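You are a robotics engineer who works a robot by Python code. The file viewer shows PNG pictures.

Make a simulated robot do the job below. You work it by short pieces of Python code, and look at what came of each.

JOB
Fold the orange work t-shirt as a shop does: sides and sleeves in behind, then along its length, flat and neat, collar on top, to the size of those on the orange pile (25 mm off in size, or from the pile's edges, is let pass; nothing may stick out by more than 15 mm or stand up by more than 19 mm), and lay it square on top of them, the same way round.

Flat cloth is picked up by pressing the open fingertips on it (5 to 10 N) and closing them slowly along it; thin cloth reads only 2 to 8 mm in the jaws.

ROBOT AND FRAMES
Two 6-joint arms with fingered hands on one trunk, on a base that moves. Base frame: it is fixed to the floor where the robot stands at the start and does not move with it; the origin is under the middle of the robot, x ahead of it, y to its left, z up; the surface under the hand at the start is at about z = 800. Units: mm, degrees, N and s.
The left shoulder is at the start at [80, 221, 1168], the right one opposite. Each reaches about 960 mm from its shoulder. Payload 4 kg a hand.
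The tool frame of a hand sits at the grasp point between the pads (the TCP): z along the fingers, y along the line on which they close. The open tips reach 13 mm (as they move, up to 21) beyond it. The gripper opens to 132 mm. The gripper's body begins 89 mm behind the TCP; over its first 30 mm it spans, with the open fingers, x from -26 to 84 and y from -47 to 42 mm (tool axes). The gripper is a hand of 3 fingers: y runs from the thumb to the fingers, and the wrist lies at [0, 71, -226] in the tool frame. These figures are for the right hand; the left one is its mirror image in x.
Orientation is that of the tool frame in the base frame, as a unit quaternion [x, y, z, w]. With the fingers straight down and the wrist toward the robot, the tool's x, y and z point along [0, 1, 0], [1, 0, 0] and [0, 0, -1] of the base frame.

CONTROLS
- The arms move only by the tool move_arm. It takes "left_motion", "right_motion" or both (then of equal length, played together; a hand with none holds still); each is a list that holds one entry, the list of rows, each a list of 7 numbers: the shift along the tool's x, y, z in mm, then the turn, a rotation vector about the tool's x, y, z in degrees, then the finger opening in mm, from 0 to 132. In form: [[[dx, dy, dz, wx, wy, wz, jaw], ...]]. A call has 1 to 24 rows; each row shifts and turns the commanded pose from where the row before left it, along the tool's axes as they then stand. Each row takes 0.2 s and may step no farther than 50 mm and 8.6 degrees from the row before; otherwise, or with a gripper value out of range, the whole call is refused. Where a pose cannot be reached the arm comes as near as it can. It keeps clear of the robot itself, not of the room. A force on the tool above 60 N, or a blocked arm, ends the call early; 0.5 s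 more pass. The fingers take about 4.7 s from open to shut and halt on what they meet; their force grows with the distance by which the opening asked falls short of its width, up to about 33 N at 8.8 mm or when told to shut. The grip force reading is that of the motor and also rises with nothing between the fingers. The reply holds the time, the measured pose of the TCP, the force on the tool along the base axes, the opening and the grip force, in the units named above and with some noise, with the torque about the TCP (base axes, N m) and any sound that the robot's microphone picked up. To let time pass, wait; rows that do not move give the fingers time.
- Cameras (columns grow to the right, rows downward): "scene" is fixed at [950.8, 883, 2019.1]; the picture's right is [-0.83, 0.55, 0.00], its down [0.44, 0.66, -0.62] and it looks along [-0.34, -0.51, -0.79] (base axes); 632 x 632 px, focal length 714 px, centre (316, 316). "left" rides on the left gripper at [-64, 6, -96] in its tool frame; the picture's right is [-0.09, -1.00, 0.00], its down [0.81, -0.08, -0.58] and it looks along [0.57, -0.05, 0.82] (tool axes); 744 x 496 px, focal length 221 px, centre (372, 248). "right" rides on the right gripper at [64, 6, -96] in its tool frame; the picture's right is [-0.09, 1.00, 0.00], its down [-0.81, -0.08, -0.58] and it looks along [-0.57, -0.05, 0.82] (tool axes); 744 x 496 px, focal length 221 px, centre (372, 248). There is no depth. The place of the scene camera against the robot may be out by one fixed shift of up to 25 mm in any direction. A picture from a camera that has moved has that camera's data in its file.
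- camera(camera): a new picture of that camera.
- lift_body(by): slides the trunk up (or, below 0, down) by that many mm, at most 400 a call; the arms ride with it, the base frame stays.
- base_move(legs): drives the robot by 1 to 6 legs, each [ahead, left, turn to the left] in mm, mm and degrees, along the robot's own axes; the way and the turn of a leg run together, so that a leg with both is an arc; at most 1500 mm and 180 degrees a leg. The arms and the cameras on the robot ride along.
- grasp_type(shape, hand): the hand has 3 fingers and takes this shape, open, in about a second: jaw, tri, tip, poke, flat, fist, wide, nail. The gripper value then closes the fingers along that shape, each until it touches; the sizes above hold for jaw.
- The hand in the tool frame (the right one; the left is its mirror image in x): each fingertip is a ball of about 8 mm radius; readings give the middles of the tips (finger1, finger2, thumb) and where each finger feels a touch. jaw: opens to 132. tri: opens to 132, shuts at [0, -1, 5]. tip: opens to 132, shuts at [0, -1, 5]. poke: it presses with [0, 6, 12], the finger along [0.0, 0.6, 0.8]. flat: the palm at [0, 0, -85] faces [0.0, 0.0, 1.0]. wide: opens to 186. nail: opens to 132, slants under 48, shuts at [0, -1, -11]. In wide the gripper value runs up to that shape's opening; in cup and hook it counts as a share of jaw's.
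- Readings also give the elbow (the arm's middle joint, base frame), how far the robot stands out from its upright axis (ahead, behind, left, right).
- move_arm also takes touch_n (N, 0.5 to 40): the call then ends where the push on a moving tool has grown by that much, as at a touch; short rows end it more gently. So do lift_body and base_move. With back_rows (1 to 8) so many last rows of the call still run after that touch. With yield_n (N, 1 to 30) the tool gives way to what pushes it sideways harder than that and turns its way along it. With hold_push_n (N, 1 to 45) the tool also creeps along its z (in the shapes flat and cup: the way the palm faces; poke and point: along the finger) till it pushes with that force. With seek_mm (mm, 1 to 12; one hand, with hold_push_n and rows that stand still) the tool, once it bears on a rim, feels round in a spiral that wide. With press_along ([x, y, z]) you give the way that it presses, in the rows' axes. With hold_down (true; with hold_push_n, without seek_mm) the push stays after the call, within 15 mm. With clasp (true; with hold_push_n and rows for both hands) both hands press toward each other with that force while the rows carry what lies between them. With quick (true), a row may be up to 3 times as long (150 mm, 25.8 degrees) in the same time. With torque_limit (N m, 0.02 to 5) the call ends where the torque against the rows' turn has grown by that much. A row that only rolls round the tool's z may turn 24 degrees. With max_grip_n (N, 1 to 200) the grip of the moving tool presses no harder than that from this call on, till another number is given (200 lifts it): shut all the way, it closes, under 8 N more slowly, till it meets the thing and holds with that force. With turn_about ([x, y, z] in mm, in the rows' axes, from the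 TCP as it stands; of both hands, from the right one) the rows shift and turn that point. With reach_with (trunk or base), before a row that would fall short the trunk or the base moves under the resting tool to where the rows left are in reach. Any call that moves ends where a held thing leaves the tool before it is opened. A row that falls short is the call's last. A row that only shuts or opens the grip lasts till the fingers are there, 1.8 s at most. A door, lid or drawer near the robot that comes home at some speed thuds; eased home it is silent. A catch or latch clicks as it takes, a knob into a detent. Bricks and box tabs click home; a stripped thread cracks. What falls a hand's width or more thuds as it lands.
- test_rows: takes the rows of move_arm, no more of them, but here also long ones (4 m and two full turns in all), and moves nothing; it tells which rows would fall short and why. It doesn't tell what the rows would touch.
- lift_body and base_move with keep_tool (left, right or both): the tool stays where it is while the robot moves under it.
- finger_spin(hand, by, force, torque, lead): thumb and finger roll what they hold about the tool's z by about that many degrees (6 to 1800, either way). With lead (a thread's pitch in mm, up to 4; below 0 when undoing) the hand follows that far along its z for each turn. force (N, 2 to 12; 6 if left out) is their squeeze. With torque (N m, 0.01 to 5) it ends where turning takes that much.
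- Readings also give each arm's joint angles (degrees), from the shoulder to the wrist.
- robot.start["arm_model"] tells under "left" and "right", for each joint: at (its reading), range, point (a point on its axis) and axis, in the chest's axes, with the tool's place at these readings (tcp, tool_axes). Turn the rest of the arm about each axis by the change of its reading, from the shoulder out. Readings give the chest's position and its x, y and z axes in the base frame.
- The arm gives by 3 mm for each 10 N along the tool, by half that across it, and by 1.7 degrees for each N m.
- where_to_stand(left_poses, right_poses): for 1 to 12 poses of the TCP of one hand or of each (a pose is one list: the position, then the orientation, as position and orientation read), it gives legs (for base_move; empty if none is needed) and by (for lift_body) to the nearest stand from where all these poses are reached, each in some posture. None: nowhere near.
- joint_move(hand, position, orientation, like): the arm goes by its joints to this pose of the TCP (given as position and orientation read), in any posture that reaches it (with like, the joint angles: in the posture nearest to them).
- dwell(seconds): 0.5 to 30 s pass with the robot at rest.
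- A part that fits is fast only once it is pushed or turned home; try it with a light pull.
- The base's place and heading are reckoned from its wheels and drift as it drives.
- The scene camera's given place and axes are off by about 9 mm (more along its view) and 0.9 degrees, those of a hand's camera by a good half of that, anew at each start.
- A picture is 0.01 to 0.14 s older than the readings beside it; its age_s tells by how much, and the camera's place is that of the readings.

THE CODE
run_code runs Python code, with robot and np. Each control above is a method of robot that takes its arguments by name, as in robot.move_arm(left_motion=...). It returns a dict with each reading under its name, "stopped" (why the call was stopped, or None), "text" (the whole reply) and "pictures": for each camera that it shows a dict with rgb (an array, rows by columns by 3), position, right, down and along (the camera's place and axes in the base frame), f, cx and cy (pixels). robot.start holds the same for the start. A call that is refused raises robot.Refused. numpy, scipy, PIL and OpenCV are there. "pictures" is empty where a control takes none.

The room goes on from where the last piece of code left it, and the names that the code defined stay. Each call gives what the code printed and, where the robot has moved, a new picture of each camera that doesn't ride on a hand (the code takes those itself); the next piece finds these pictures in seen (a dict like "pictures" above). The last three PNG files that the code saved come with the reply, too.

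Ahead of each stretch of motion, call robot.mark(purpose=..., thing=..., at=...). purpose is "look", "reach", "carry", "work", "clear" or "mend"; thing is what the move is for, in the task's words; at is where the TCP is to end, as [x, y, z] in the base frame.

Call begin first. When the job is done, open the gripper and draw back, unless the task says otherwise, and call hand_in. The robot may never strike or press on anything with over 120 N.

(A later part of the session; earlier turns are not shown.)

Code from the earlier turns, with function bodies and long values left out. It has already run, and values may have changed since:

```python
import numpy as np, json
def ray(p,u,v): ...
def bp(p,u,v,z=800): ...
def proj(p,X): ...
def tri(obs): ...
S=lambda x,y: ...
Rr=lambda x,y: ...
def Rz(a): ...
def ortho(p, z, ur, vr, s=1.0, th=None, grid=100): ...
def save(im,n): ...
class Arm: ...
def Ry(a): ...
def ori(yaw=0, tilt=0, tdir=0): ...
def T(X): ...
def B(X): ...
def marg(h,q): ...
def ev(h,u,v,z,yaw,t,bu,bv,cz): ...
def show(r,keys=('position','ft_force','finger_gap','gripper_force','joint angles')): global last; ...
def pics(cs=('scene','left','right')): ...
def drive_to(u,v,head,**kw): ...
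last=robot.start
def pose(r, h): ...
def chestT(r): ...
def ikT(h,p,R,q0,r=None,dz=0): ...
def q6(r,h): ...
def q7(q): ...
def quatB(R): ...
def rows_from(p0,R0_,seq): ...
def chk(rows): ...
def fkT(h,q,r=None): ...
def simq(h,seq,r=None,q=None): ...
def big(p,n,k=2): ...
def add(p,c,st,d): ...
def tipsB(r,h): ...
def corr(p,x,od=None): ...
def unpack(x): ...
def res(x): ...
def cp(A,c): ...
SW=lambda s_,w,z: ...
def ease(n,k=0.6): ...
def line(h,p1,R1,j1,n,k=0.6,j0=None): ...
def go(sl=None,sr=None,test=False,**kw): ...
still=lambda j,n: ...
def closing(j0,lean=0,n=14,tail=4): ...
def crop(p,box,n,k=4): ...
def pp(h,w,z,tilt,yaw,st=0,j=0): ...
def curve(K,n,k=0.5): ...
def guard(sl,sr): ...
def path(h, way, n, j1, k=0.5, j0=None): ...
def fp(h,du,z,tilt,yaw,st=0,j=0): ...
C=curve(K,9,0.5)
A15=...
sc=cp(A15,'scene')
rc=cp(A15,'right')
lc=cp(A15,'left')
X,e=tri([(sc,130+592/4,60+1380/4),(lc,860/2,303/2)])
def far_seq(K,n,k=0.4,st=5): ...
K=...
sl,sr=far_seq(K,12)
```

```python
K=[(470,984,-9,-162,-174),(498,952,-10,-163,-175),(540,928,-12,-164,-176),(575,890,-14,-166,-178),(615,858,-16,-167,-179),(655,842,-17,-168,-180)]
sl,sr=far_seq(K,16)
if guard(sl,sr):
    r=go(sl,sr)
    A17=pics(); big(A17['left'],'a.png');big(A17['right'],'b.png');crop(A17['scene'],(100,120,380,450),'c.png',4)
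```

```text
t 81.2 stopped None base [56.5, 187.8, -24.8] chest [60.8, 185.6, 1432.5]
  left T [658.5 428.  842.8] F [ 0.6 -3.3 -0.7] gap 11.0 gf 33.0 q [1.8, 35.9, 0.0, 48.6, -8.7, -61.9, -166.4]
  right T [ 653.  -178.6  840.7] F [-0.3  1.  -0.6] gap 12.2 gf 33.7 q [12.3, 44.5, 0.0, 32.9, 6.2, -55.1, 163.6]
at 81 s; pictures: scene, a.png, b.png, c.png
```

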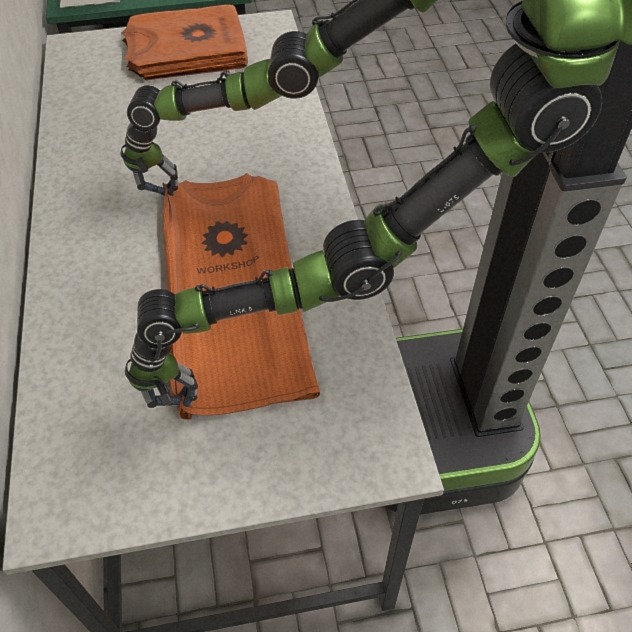

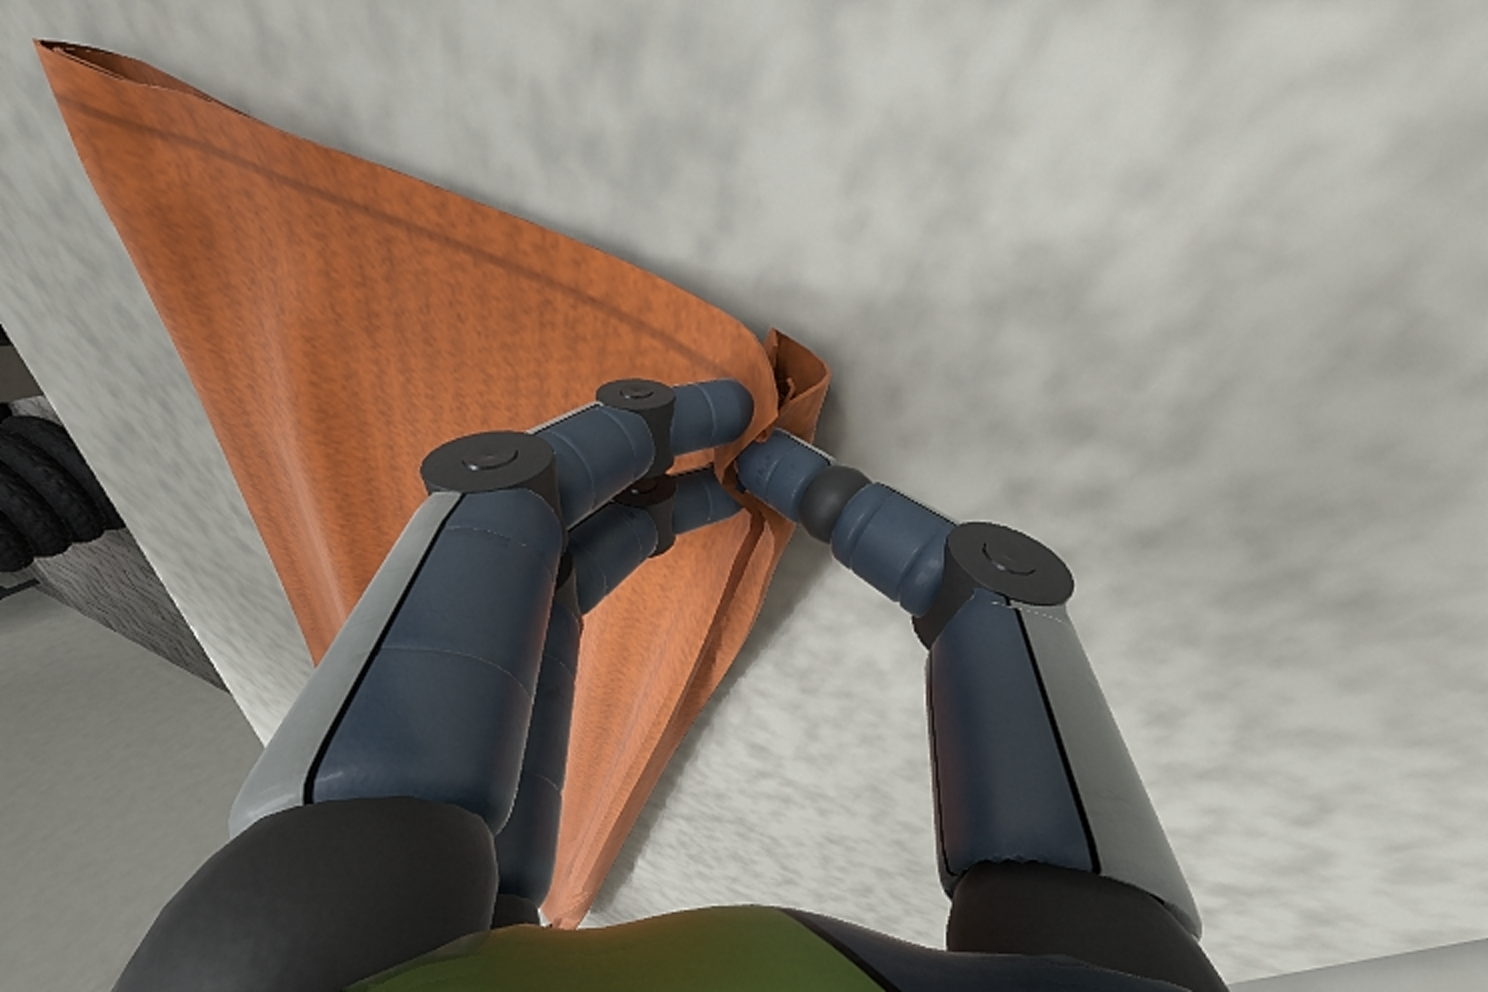

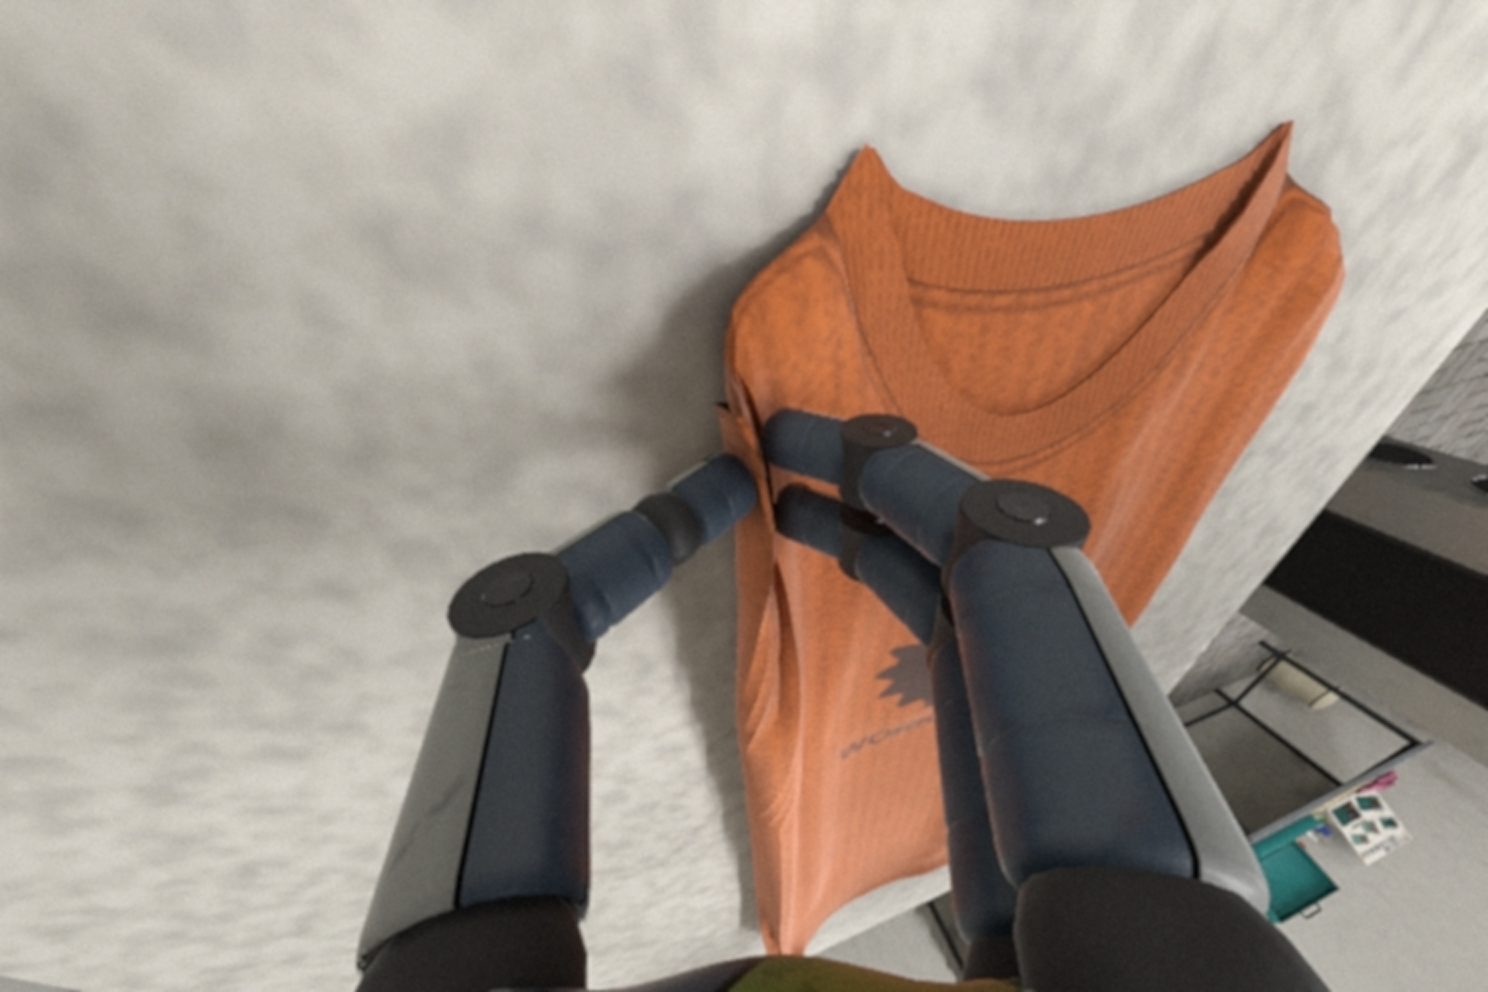

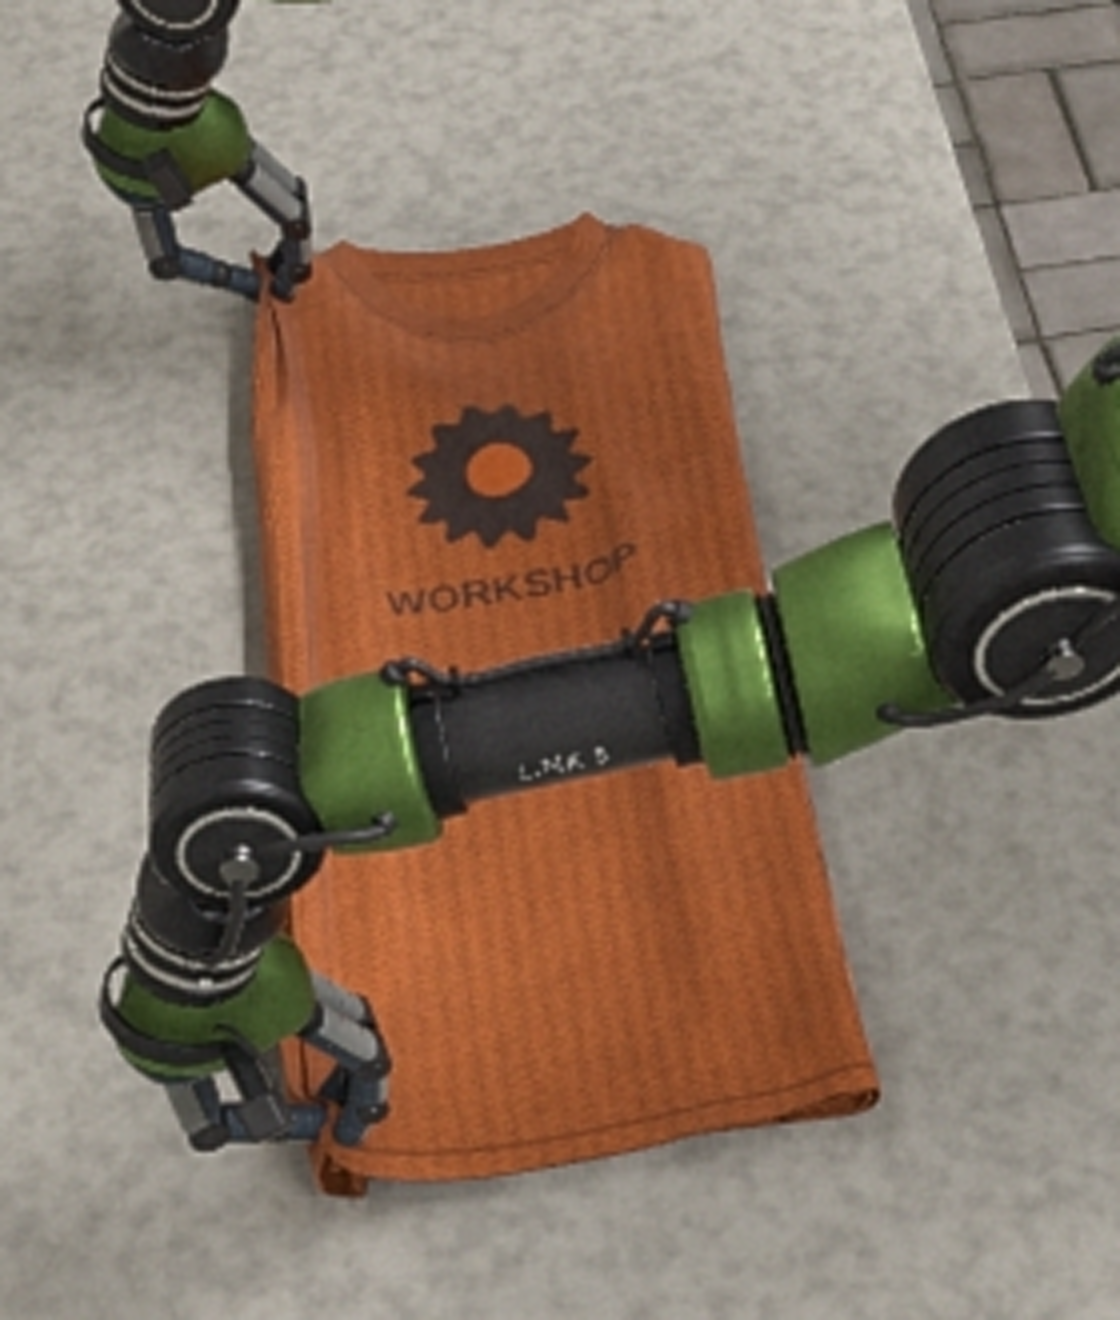

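```python
a=ortho(cp(A17,'scene'),812,(340,720),(-280,480),2,grid=50)
b=ortho(cp(A17,'left'),812,(340,720),(-280,480),2,grid=50)
save(np.vstack([a,b]),'a.png')
crop(A17['left'],(0,0,450,340),'b.png',3)
```

```text
at 81 s; pictures: a.png, b.png
```

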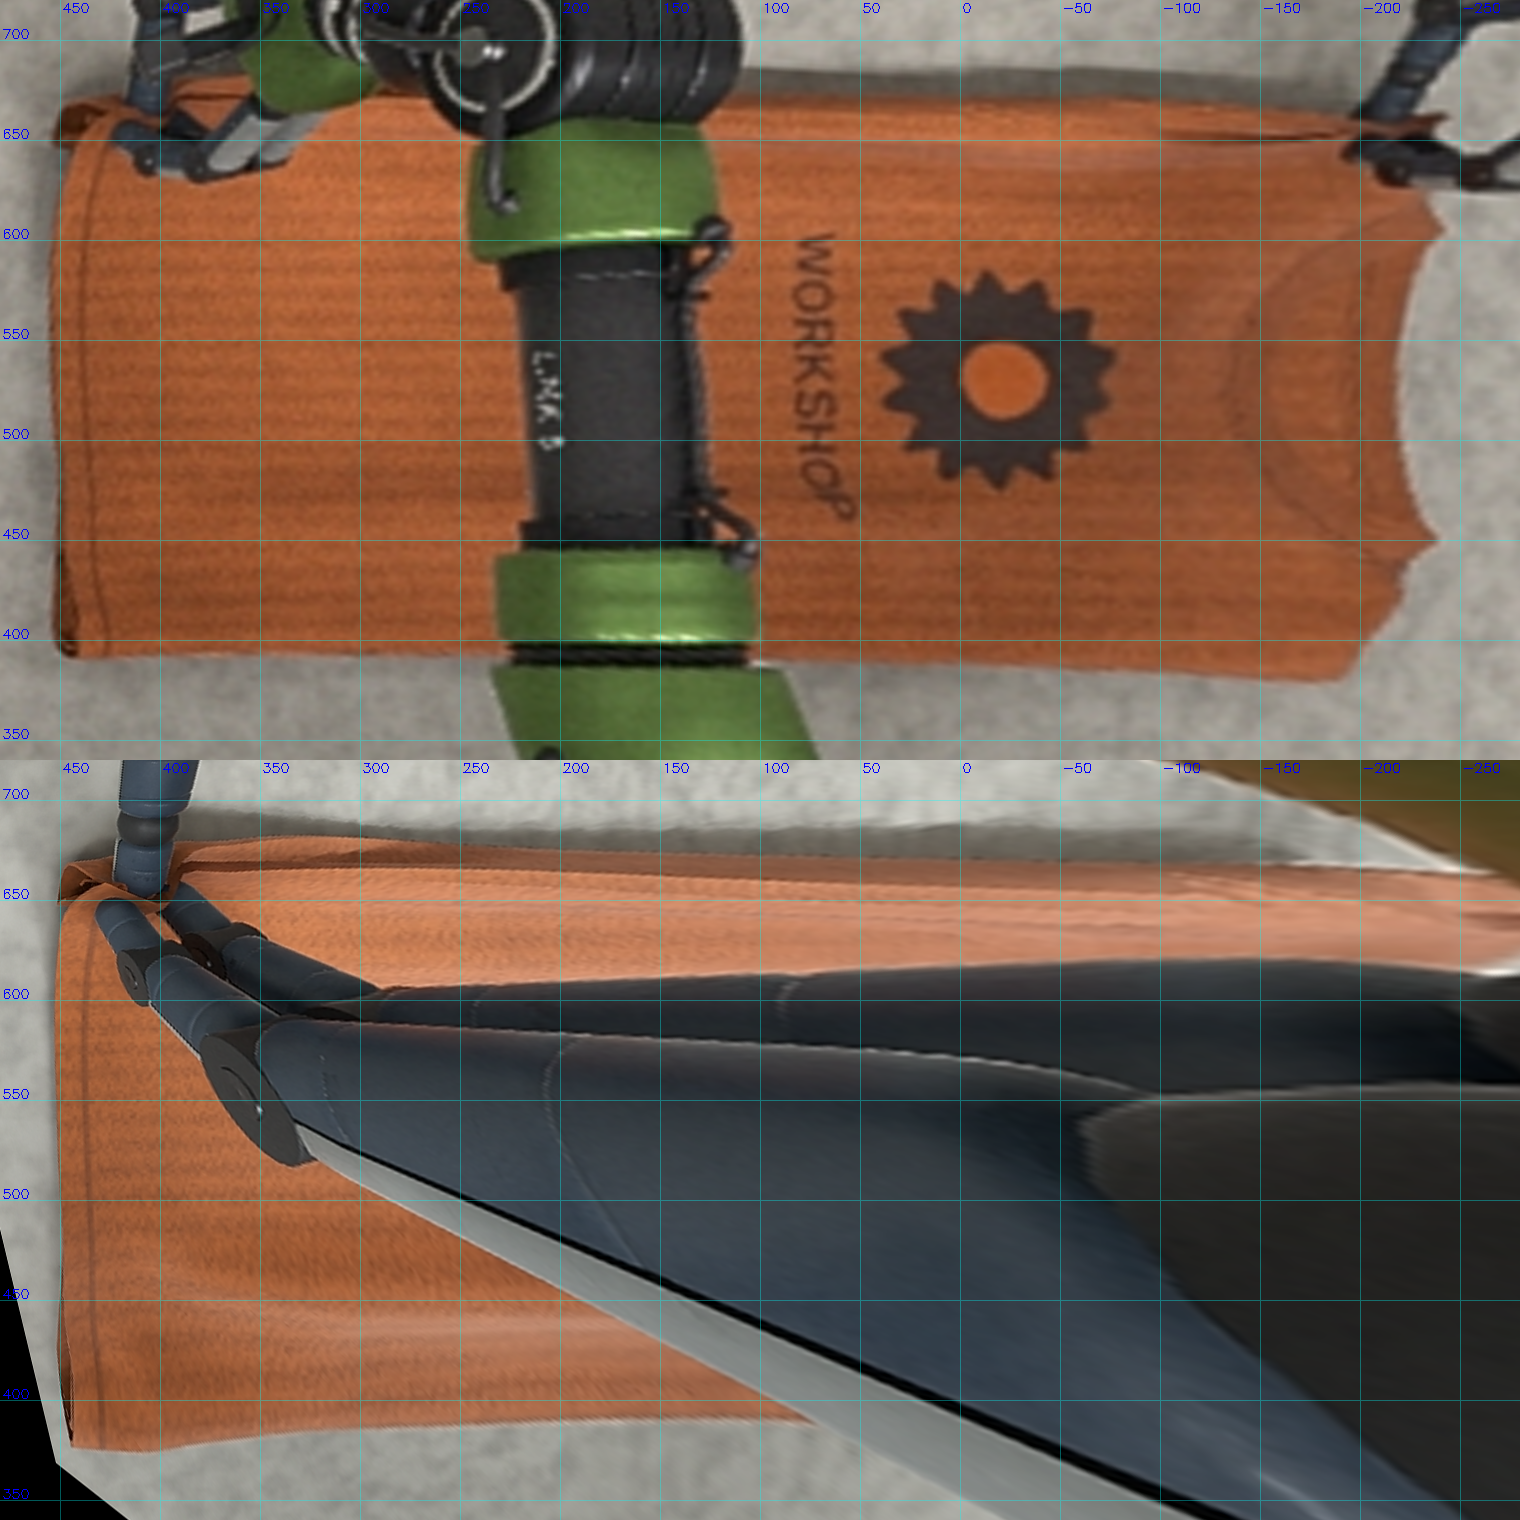

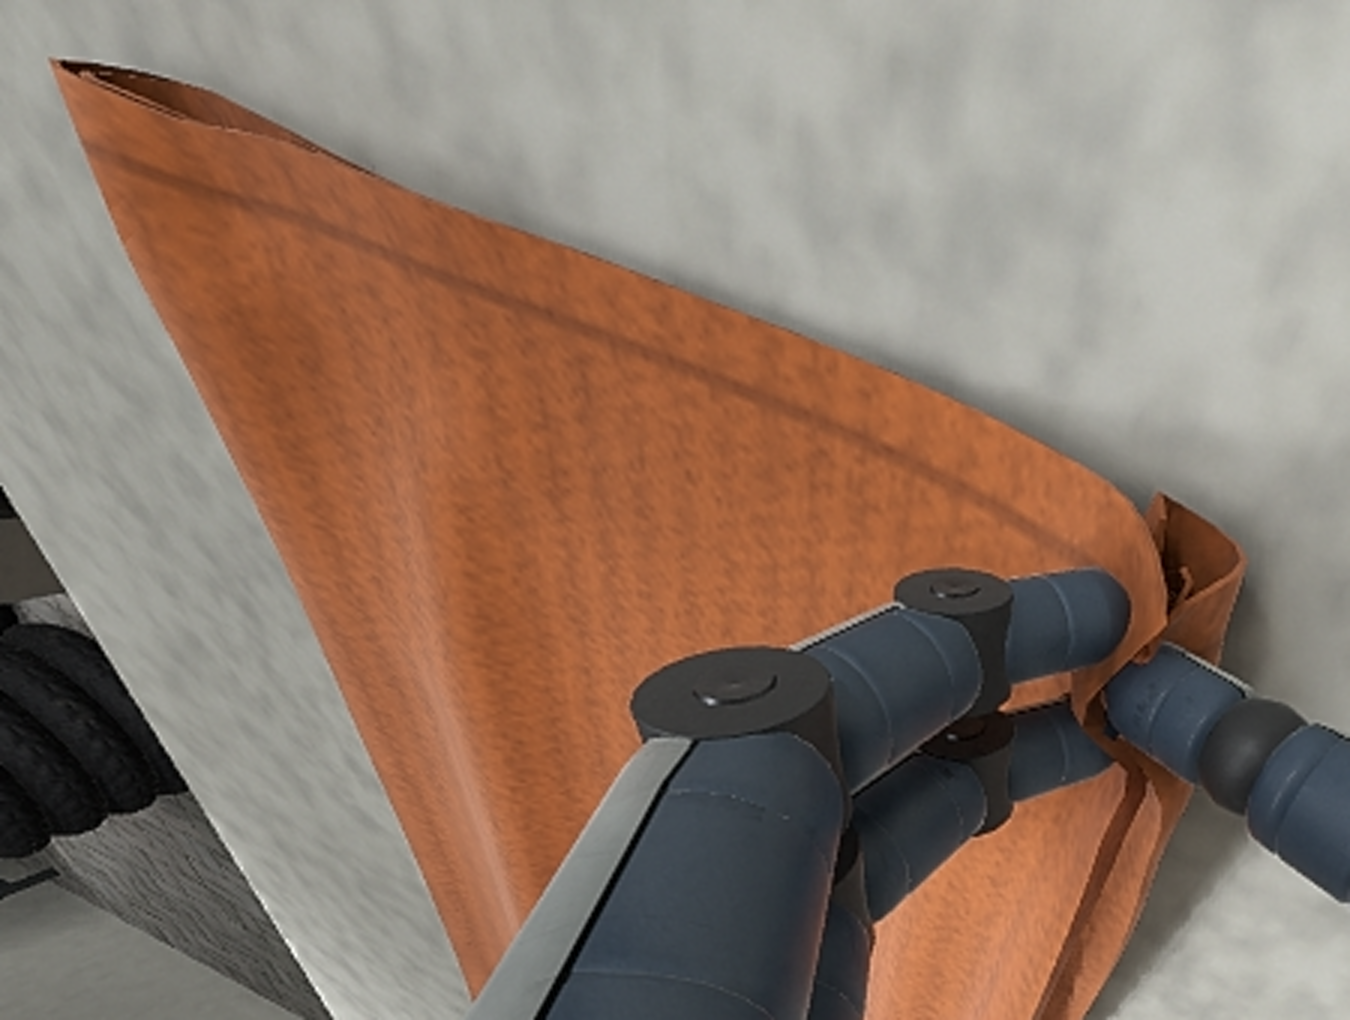

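```python
r=robot.base_move(legs=[[22,0,0]]); show(r)
A18=pics(); big(A18['left'],'a.png');big(A18['right'],'b.png')
save(ortho(cp(A18,'scene'),812,(340,740),(-280,480),2,grid=50),'c.png')
```

```text
t 82.9 stopped None base [73.7, 181.2, -24.7] chest [80.1, 176.6, 1432.5]
  left T [679.9 427.3 843.1] F [ 0.5 -3.5 -0.6] gap 11.0 gf 32.8 q [1.8, 35.8, 0.0, 48.8, -8.6, -61.9, -166.4]
  right T [ 674.3 -179.5  841.6] F [-0.   0.9 -0.7] gap 12.2 gf 33.1 q [12.3, 44.3, 0.0, 33.3, 6.2, -55.3, 163.6]
at 83 s; pictures: scene, a.png, b.png, c.png
```

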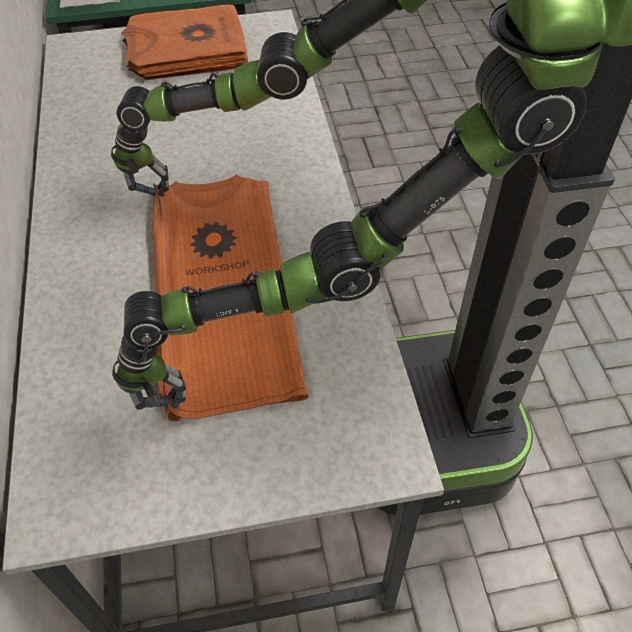

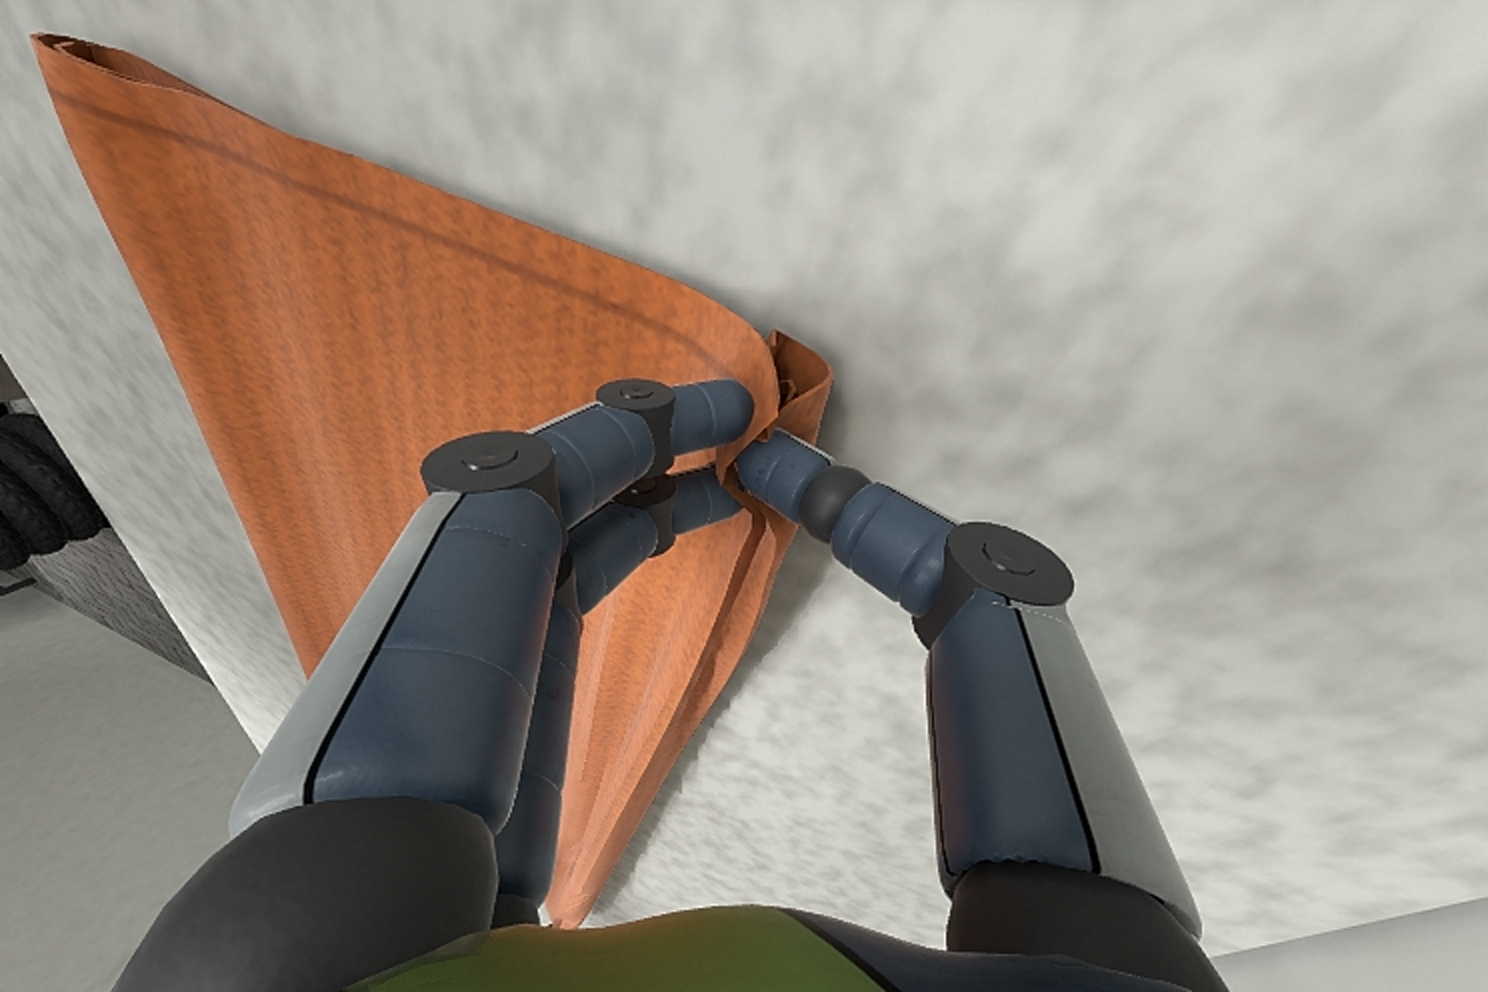

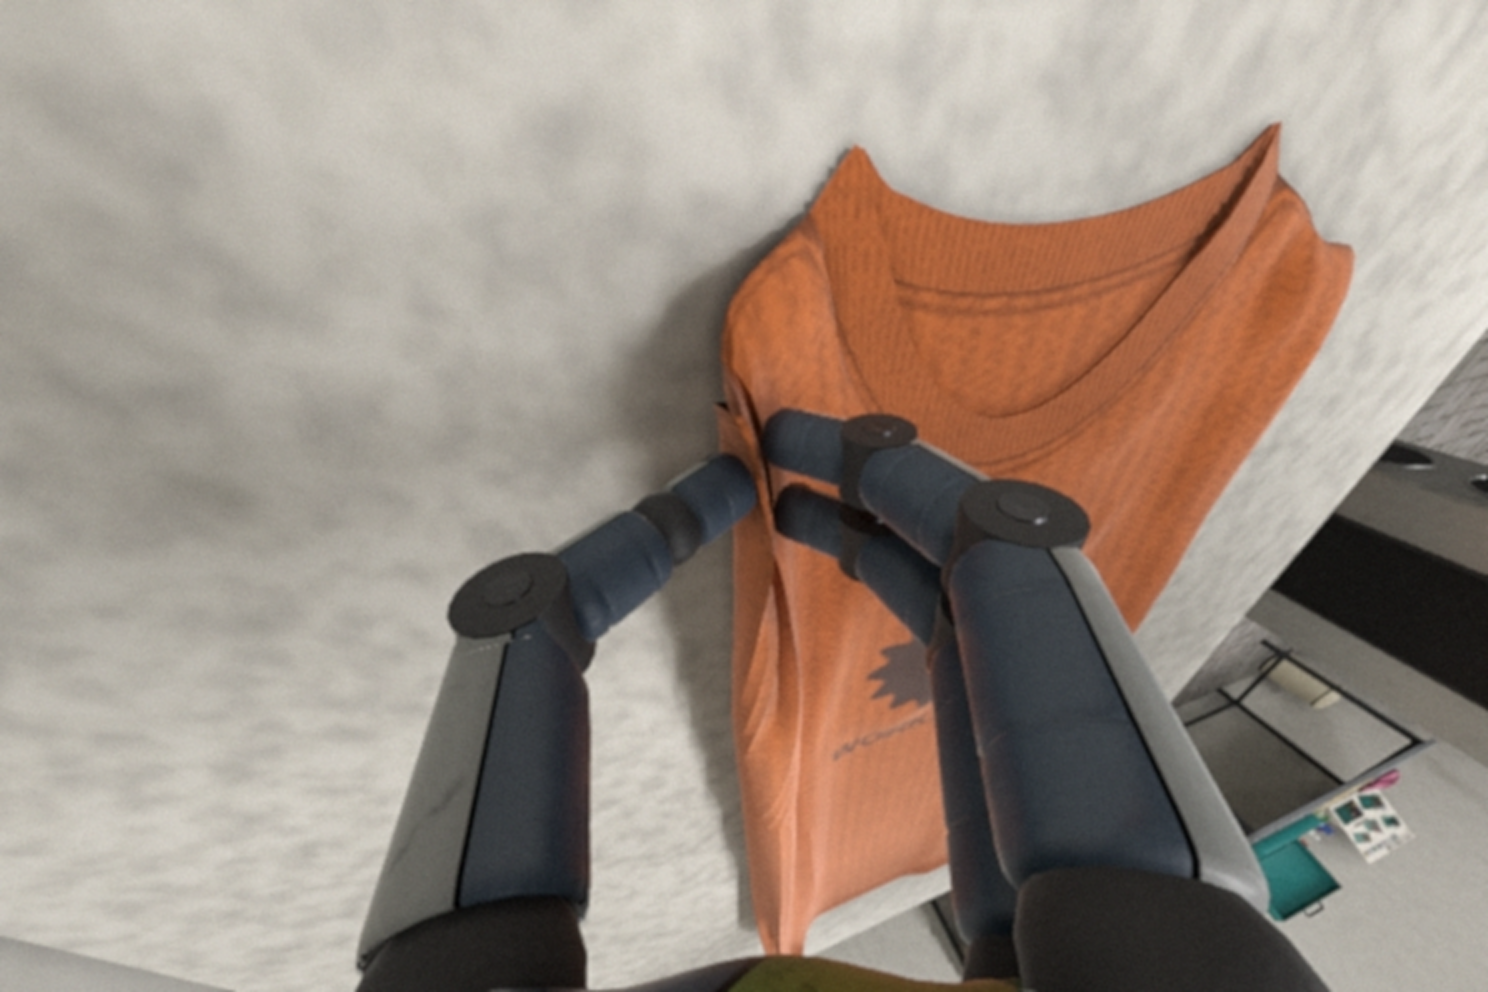

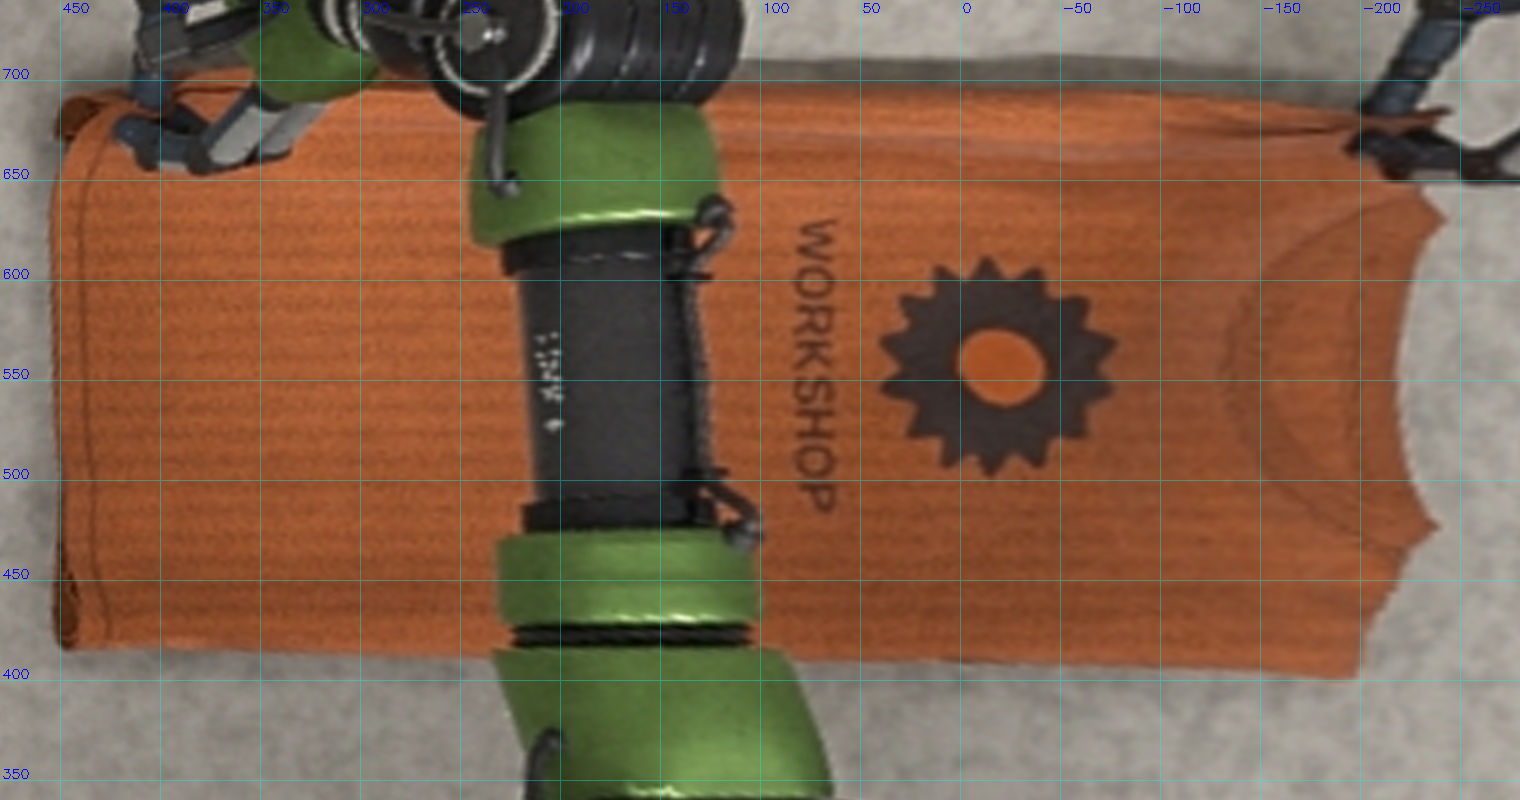

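```python
pl,Rl=pose(last,'left');pr,Rr_=pose(last,'right')
sl=line('left',[pl[0]+12,pl[1]-1,823],ori(-168,-17),0,4,j0=0); sr=line('right',[pr[0]+12,pr[1]+1,825],ori(-180,-15),0,4,j0=0)
if guard(sl,sr):
    r=go(sl,sr)
    r=robot.base_move(legs=[[25,0,0]]); show(r)
    A19=pics(); crop(A19['left'],(250,100,500,350),'a.png',4);big(A19['right'],'b.png')
    save(ortho(cp(A19,'scene'),812,(380,780),(-280,480),2,grid=50),'c.png')
```

```text
t 84.8 stopped None base [73.6, 181.3, -24.7] chest [81.2, 176.1, 1432.4]
  left T [692.9 425.8 822.8] F [ 0.3 -3.5 -0.1] gap 11.0 gf 33.1 q [1.7, 41.9, 0.0, 34.5, -9.4, -54.4, -165.3]
  right T [ 688.  -178.8  823.7] F [-0.5  1.3  0. ] gap 12.2 gf 33.3 q [12.2, 54.6, 0.0, 9.4, 8.9, -39.9, 160.7]
t 86.6 stopped None base [101.0, 170.7, -24.6] chest [103.7, 165.7, 1432.4]
  left T [717.7 425.3 823.1] F [ 0.9 -3.1 -0.4] gap 11.0 gf 33.6 q [1.7, 41.7, 0.0, 34.8, -9.3, -54.4, -165.4]
  right T [ 713.  -179.4  824.4] F [-0.2  1.  -0.5] gap 12.2 gf 32.8 q [12.2, 54.9, 0.0, 9.0, 8.9, -39.7, 160.7]
at 87 s; pictures: scene, a.png, b.png, c.png
```

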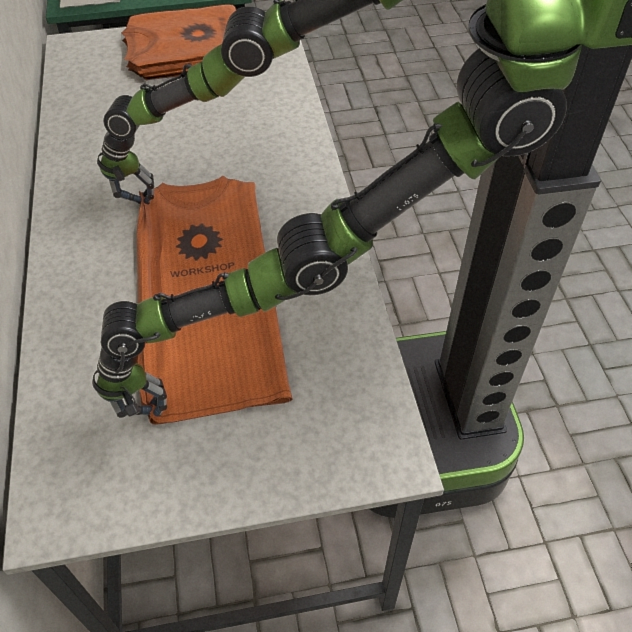

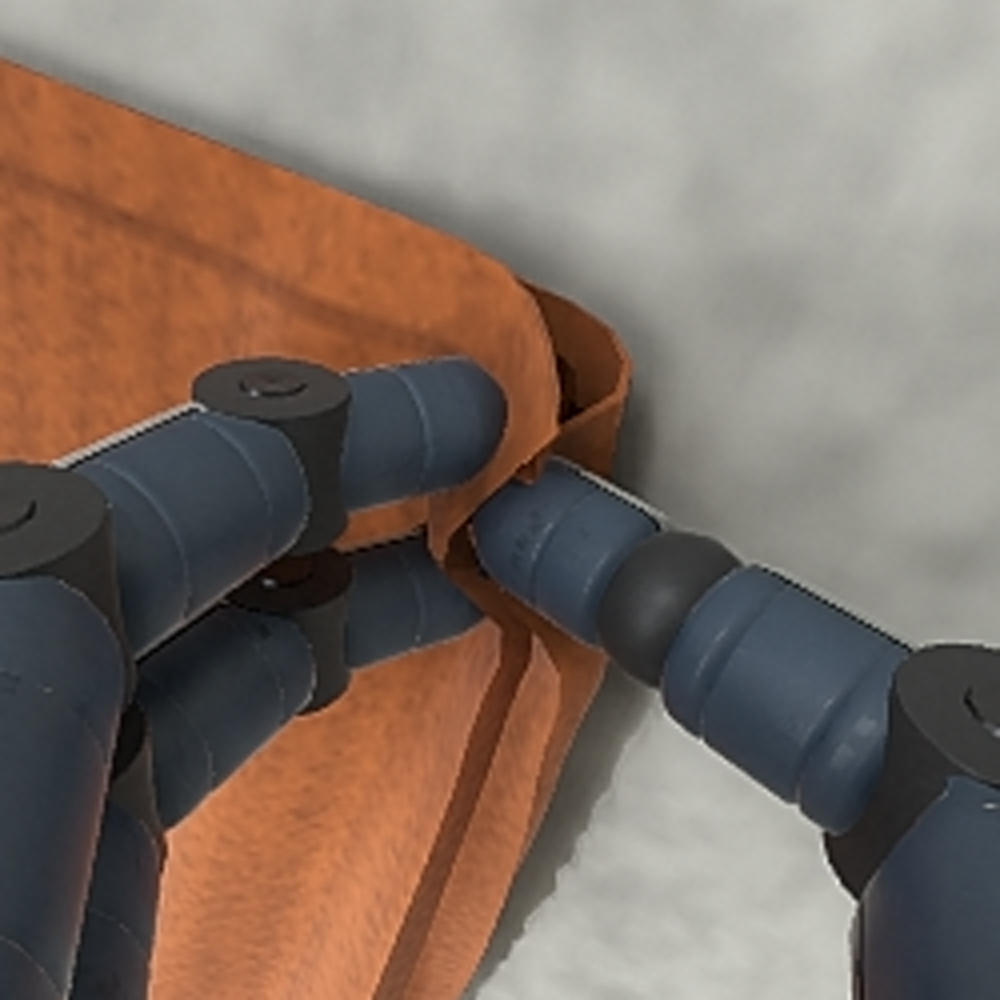

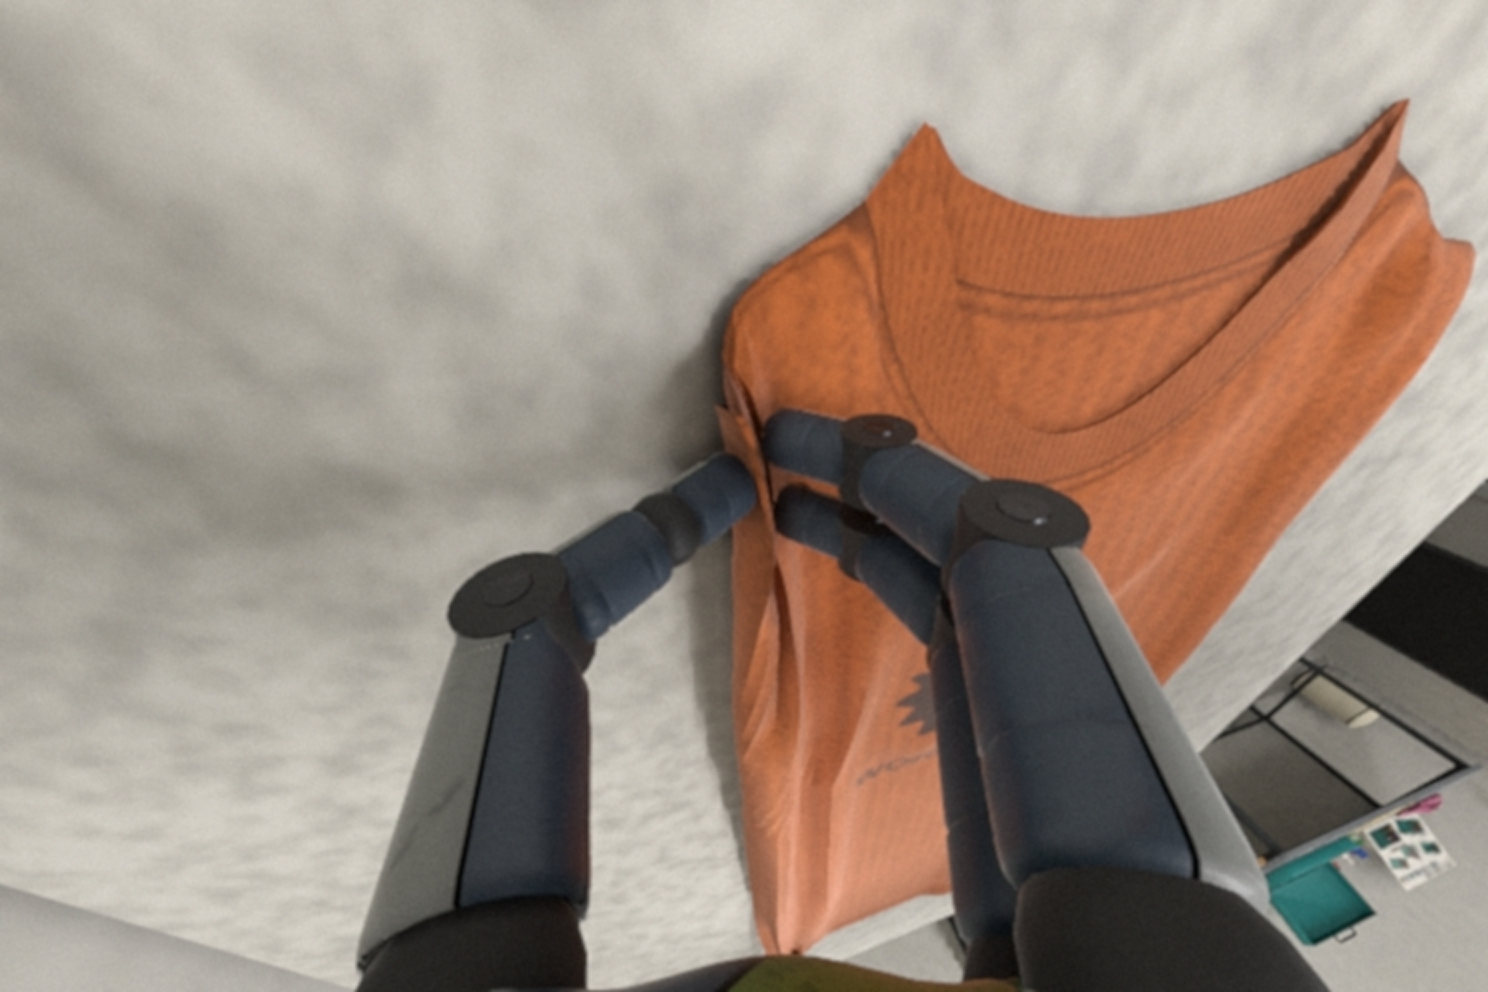

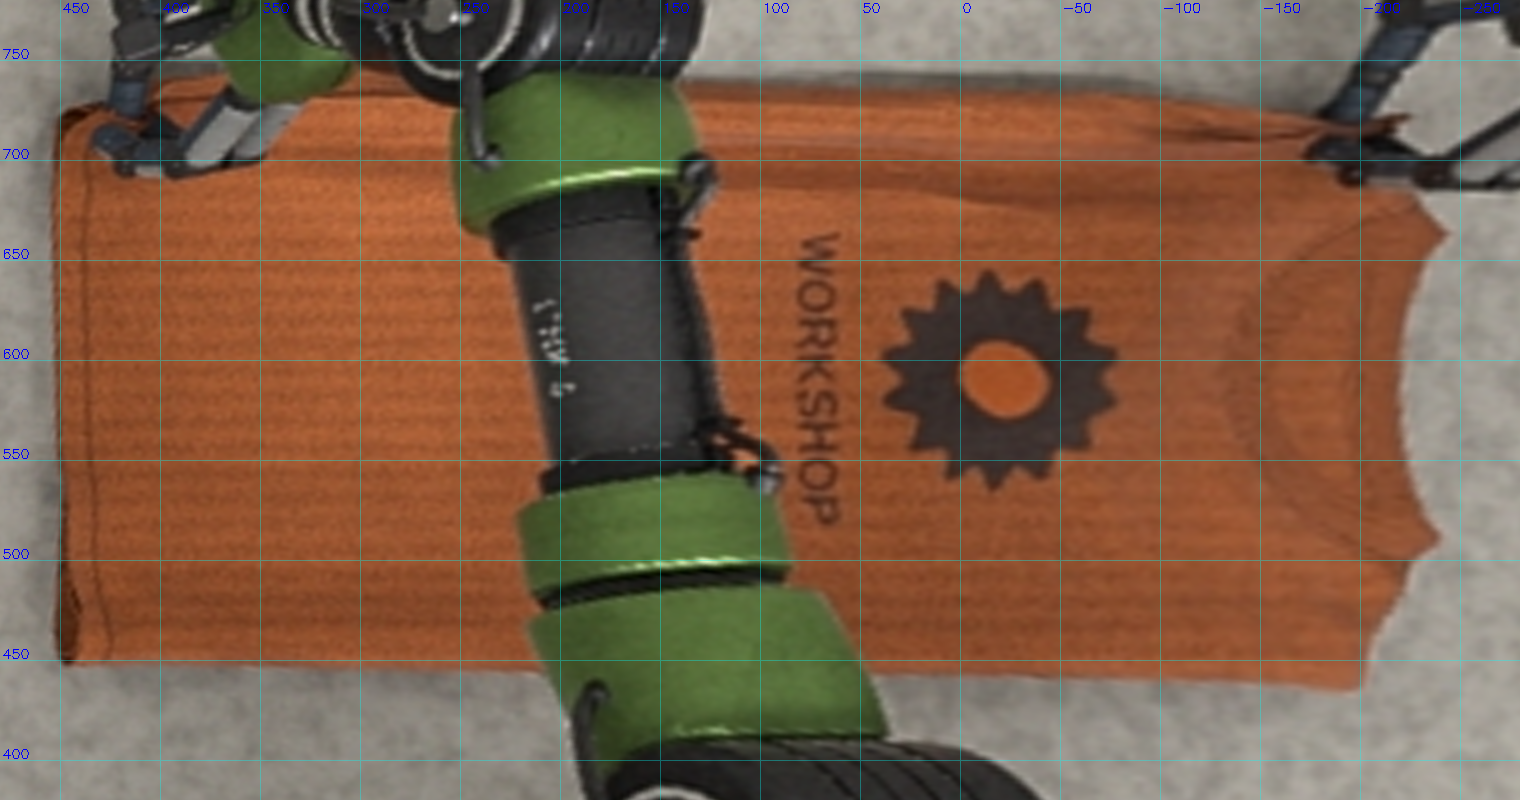

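```python
pl,Rl=pose(last,'left');pr,Rr_=pose(last,'right')
robot.mark(purpose='clear',thing='orange work t-shirt: let go of the far fold',at=B(pl+[0,0,80]).round().tolist())
sl=line('left',pl+[3,0,5],ori(-168,-15),36,6,j0=12); sr=line('right',pr+[3,0,4],ori(-180,-13),36,6,j0=13)
for i,dz in enumerate((10,28,50,70)):
    sl.append((pl+[3,0,5+dz],ori(-168,-15+2*i),36+5*(i+1))); sr.append((pr+[3,0,4+dz],ori(-180,-13+2*i),36+5*(i+1)))
if guard(sl,sr):
    r=go(sl,sr)
    A20=pics(); big(A20['left'],'a.png');big(A20['right'],'b.png')
    save(ortho(cp(A20,'scene'),812,(380,780),(-280,480),2,grid=50),'c.png')
```

```text
t 90.2 stopped None base [100.9, 170.7, -24.6] chest [104.1, 165.6, 1431.7]
  left T [720.2 425.3 898.2] F [ 0.6 -3.  -1.3] gap 55.0 gf 0.0 q [1.7, 31.1, 0.0, 65.9, -8.4, -66.6, -167.2]
  right T [ 714.8 -179.   898.1] F [ 0.5  0.4 -0.6] gap 54.7 gf 0.1 q [12.9, 34.5, 0.0, 59.9, 9.1, -62.3, 163.4]
at 90 s; pictures: scene, a.png, b.png, c.png
```

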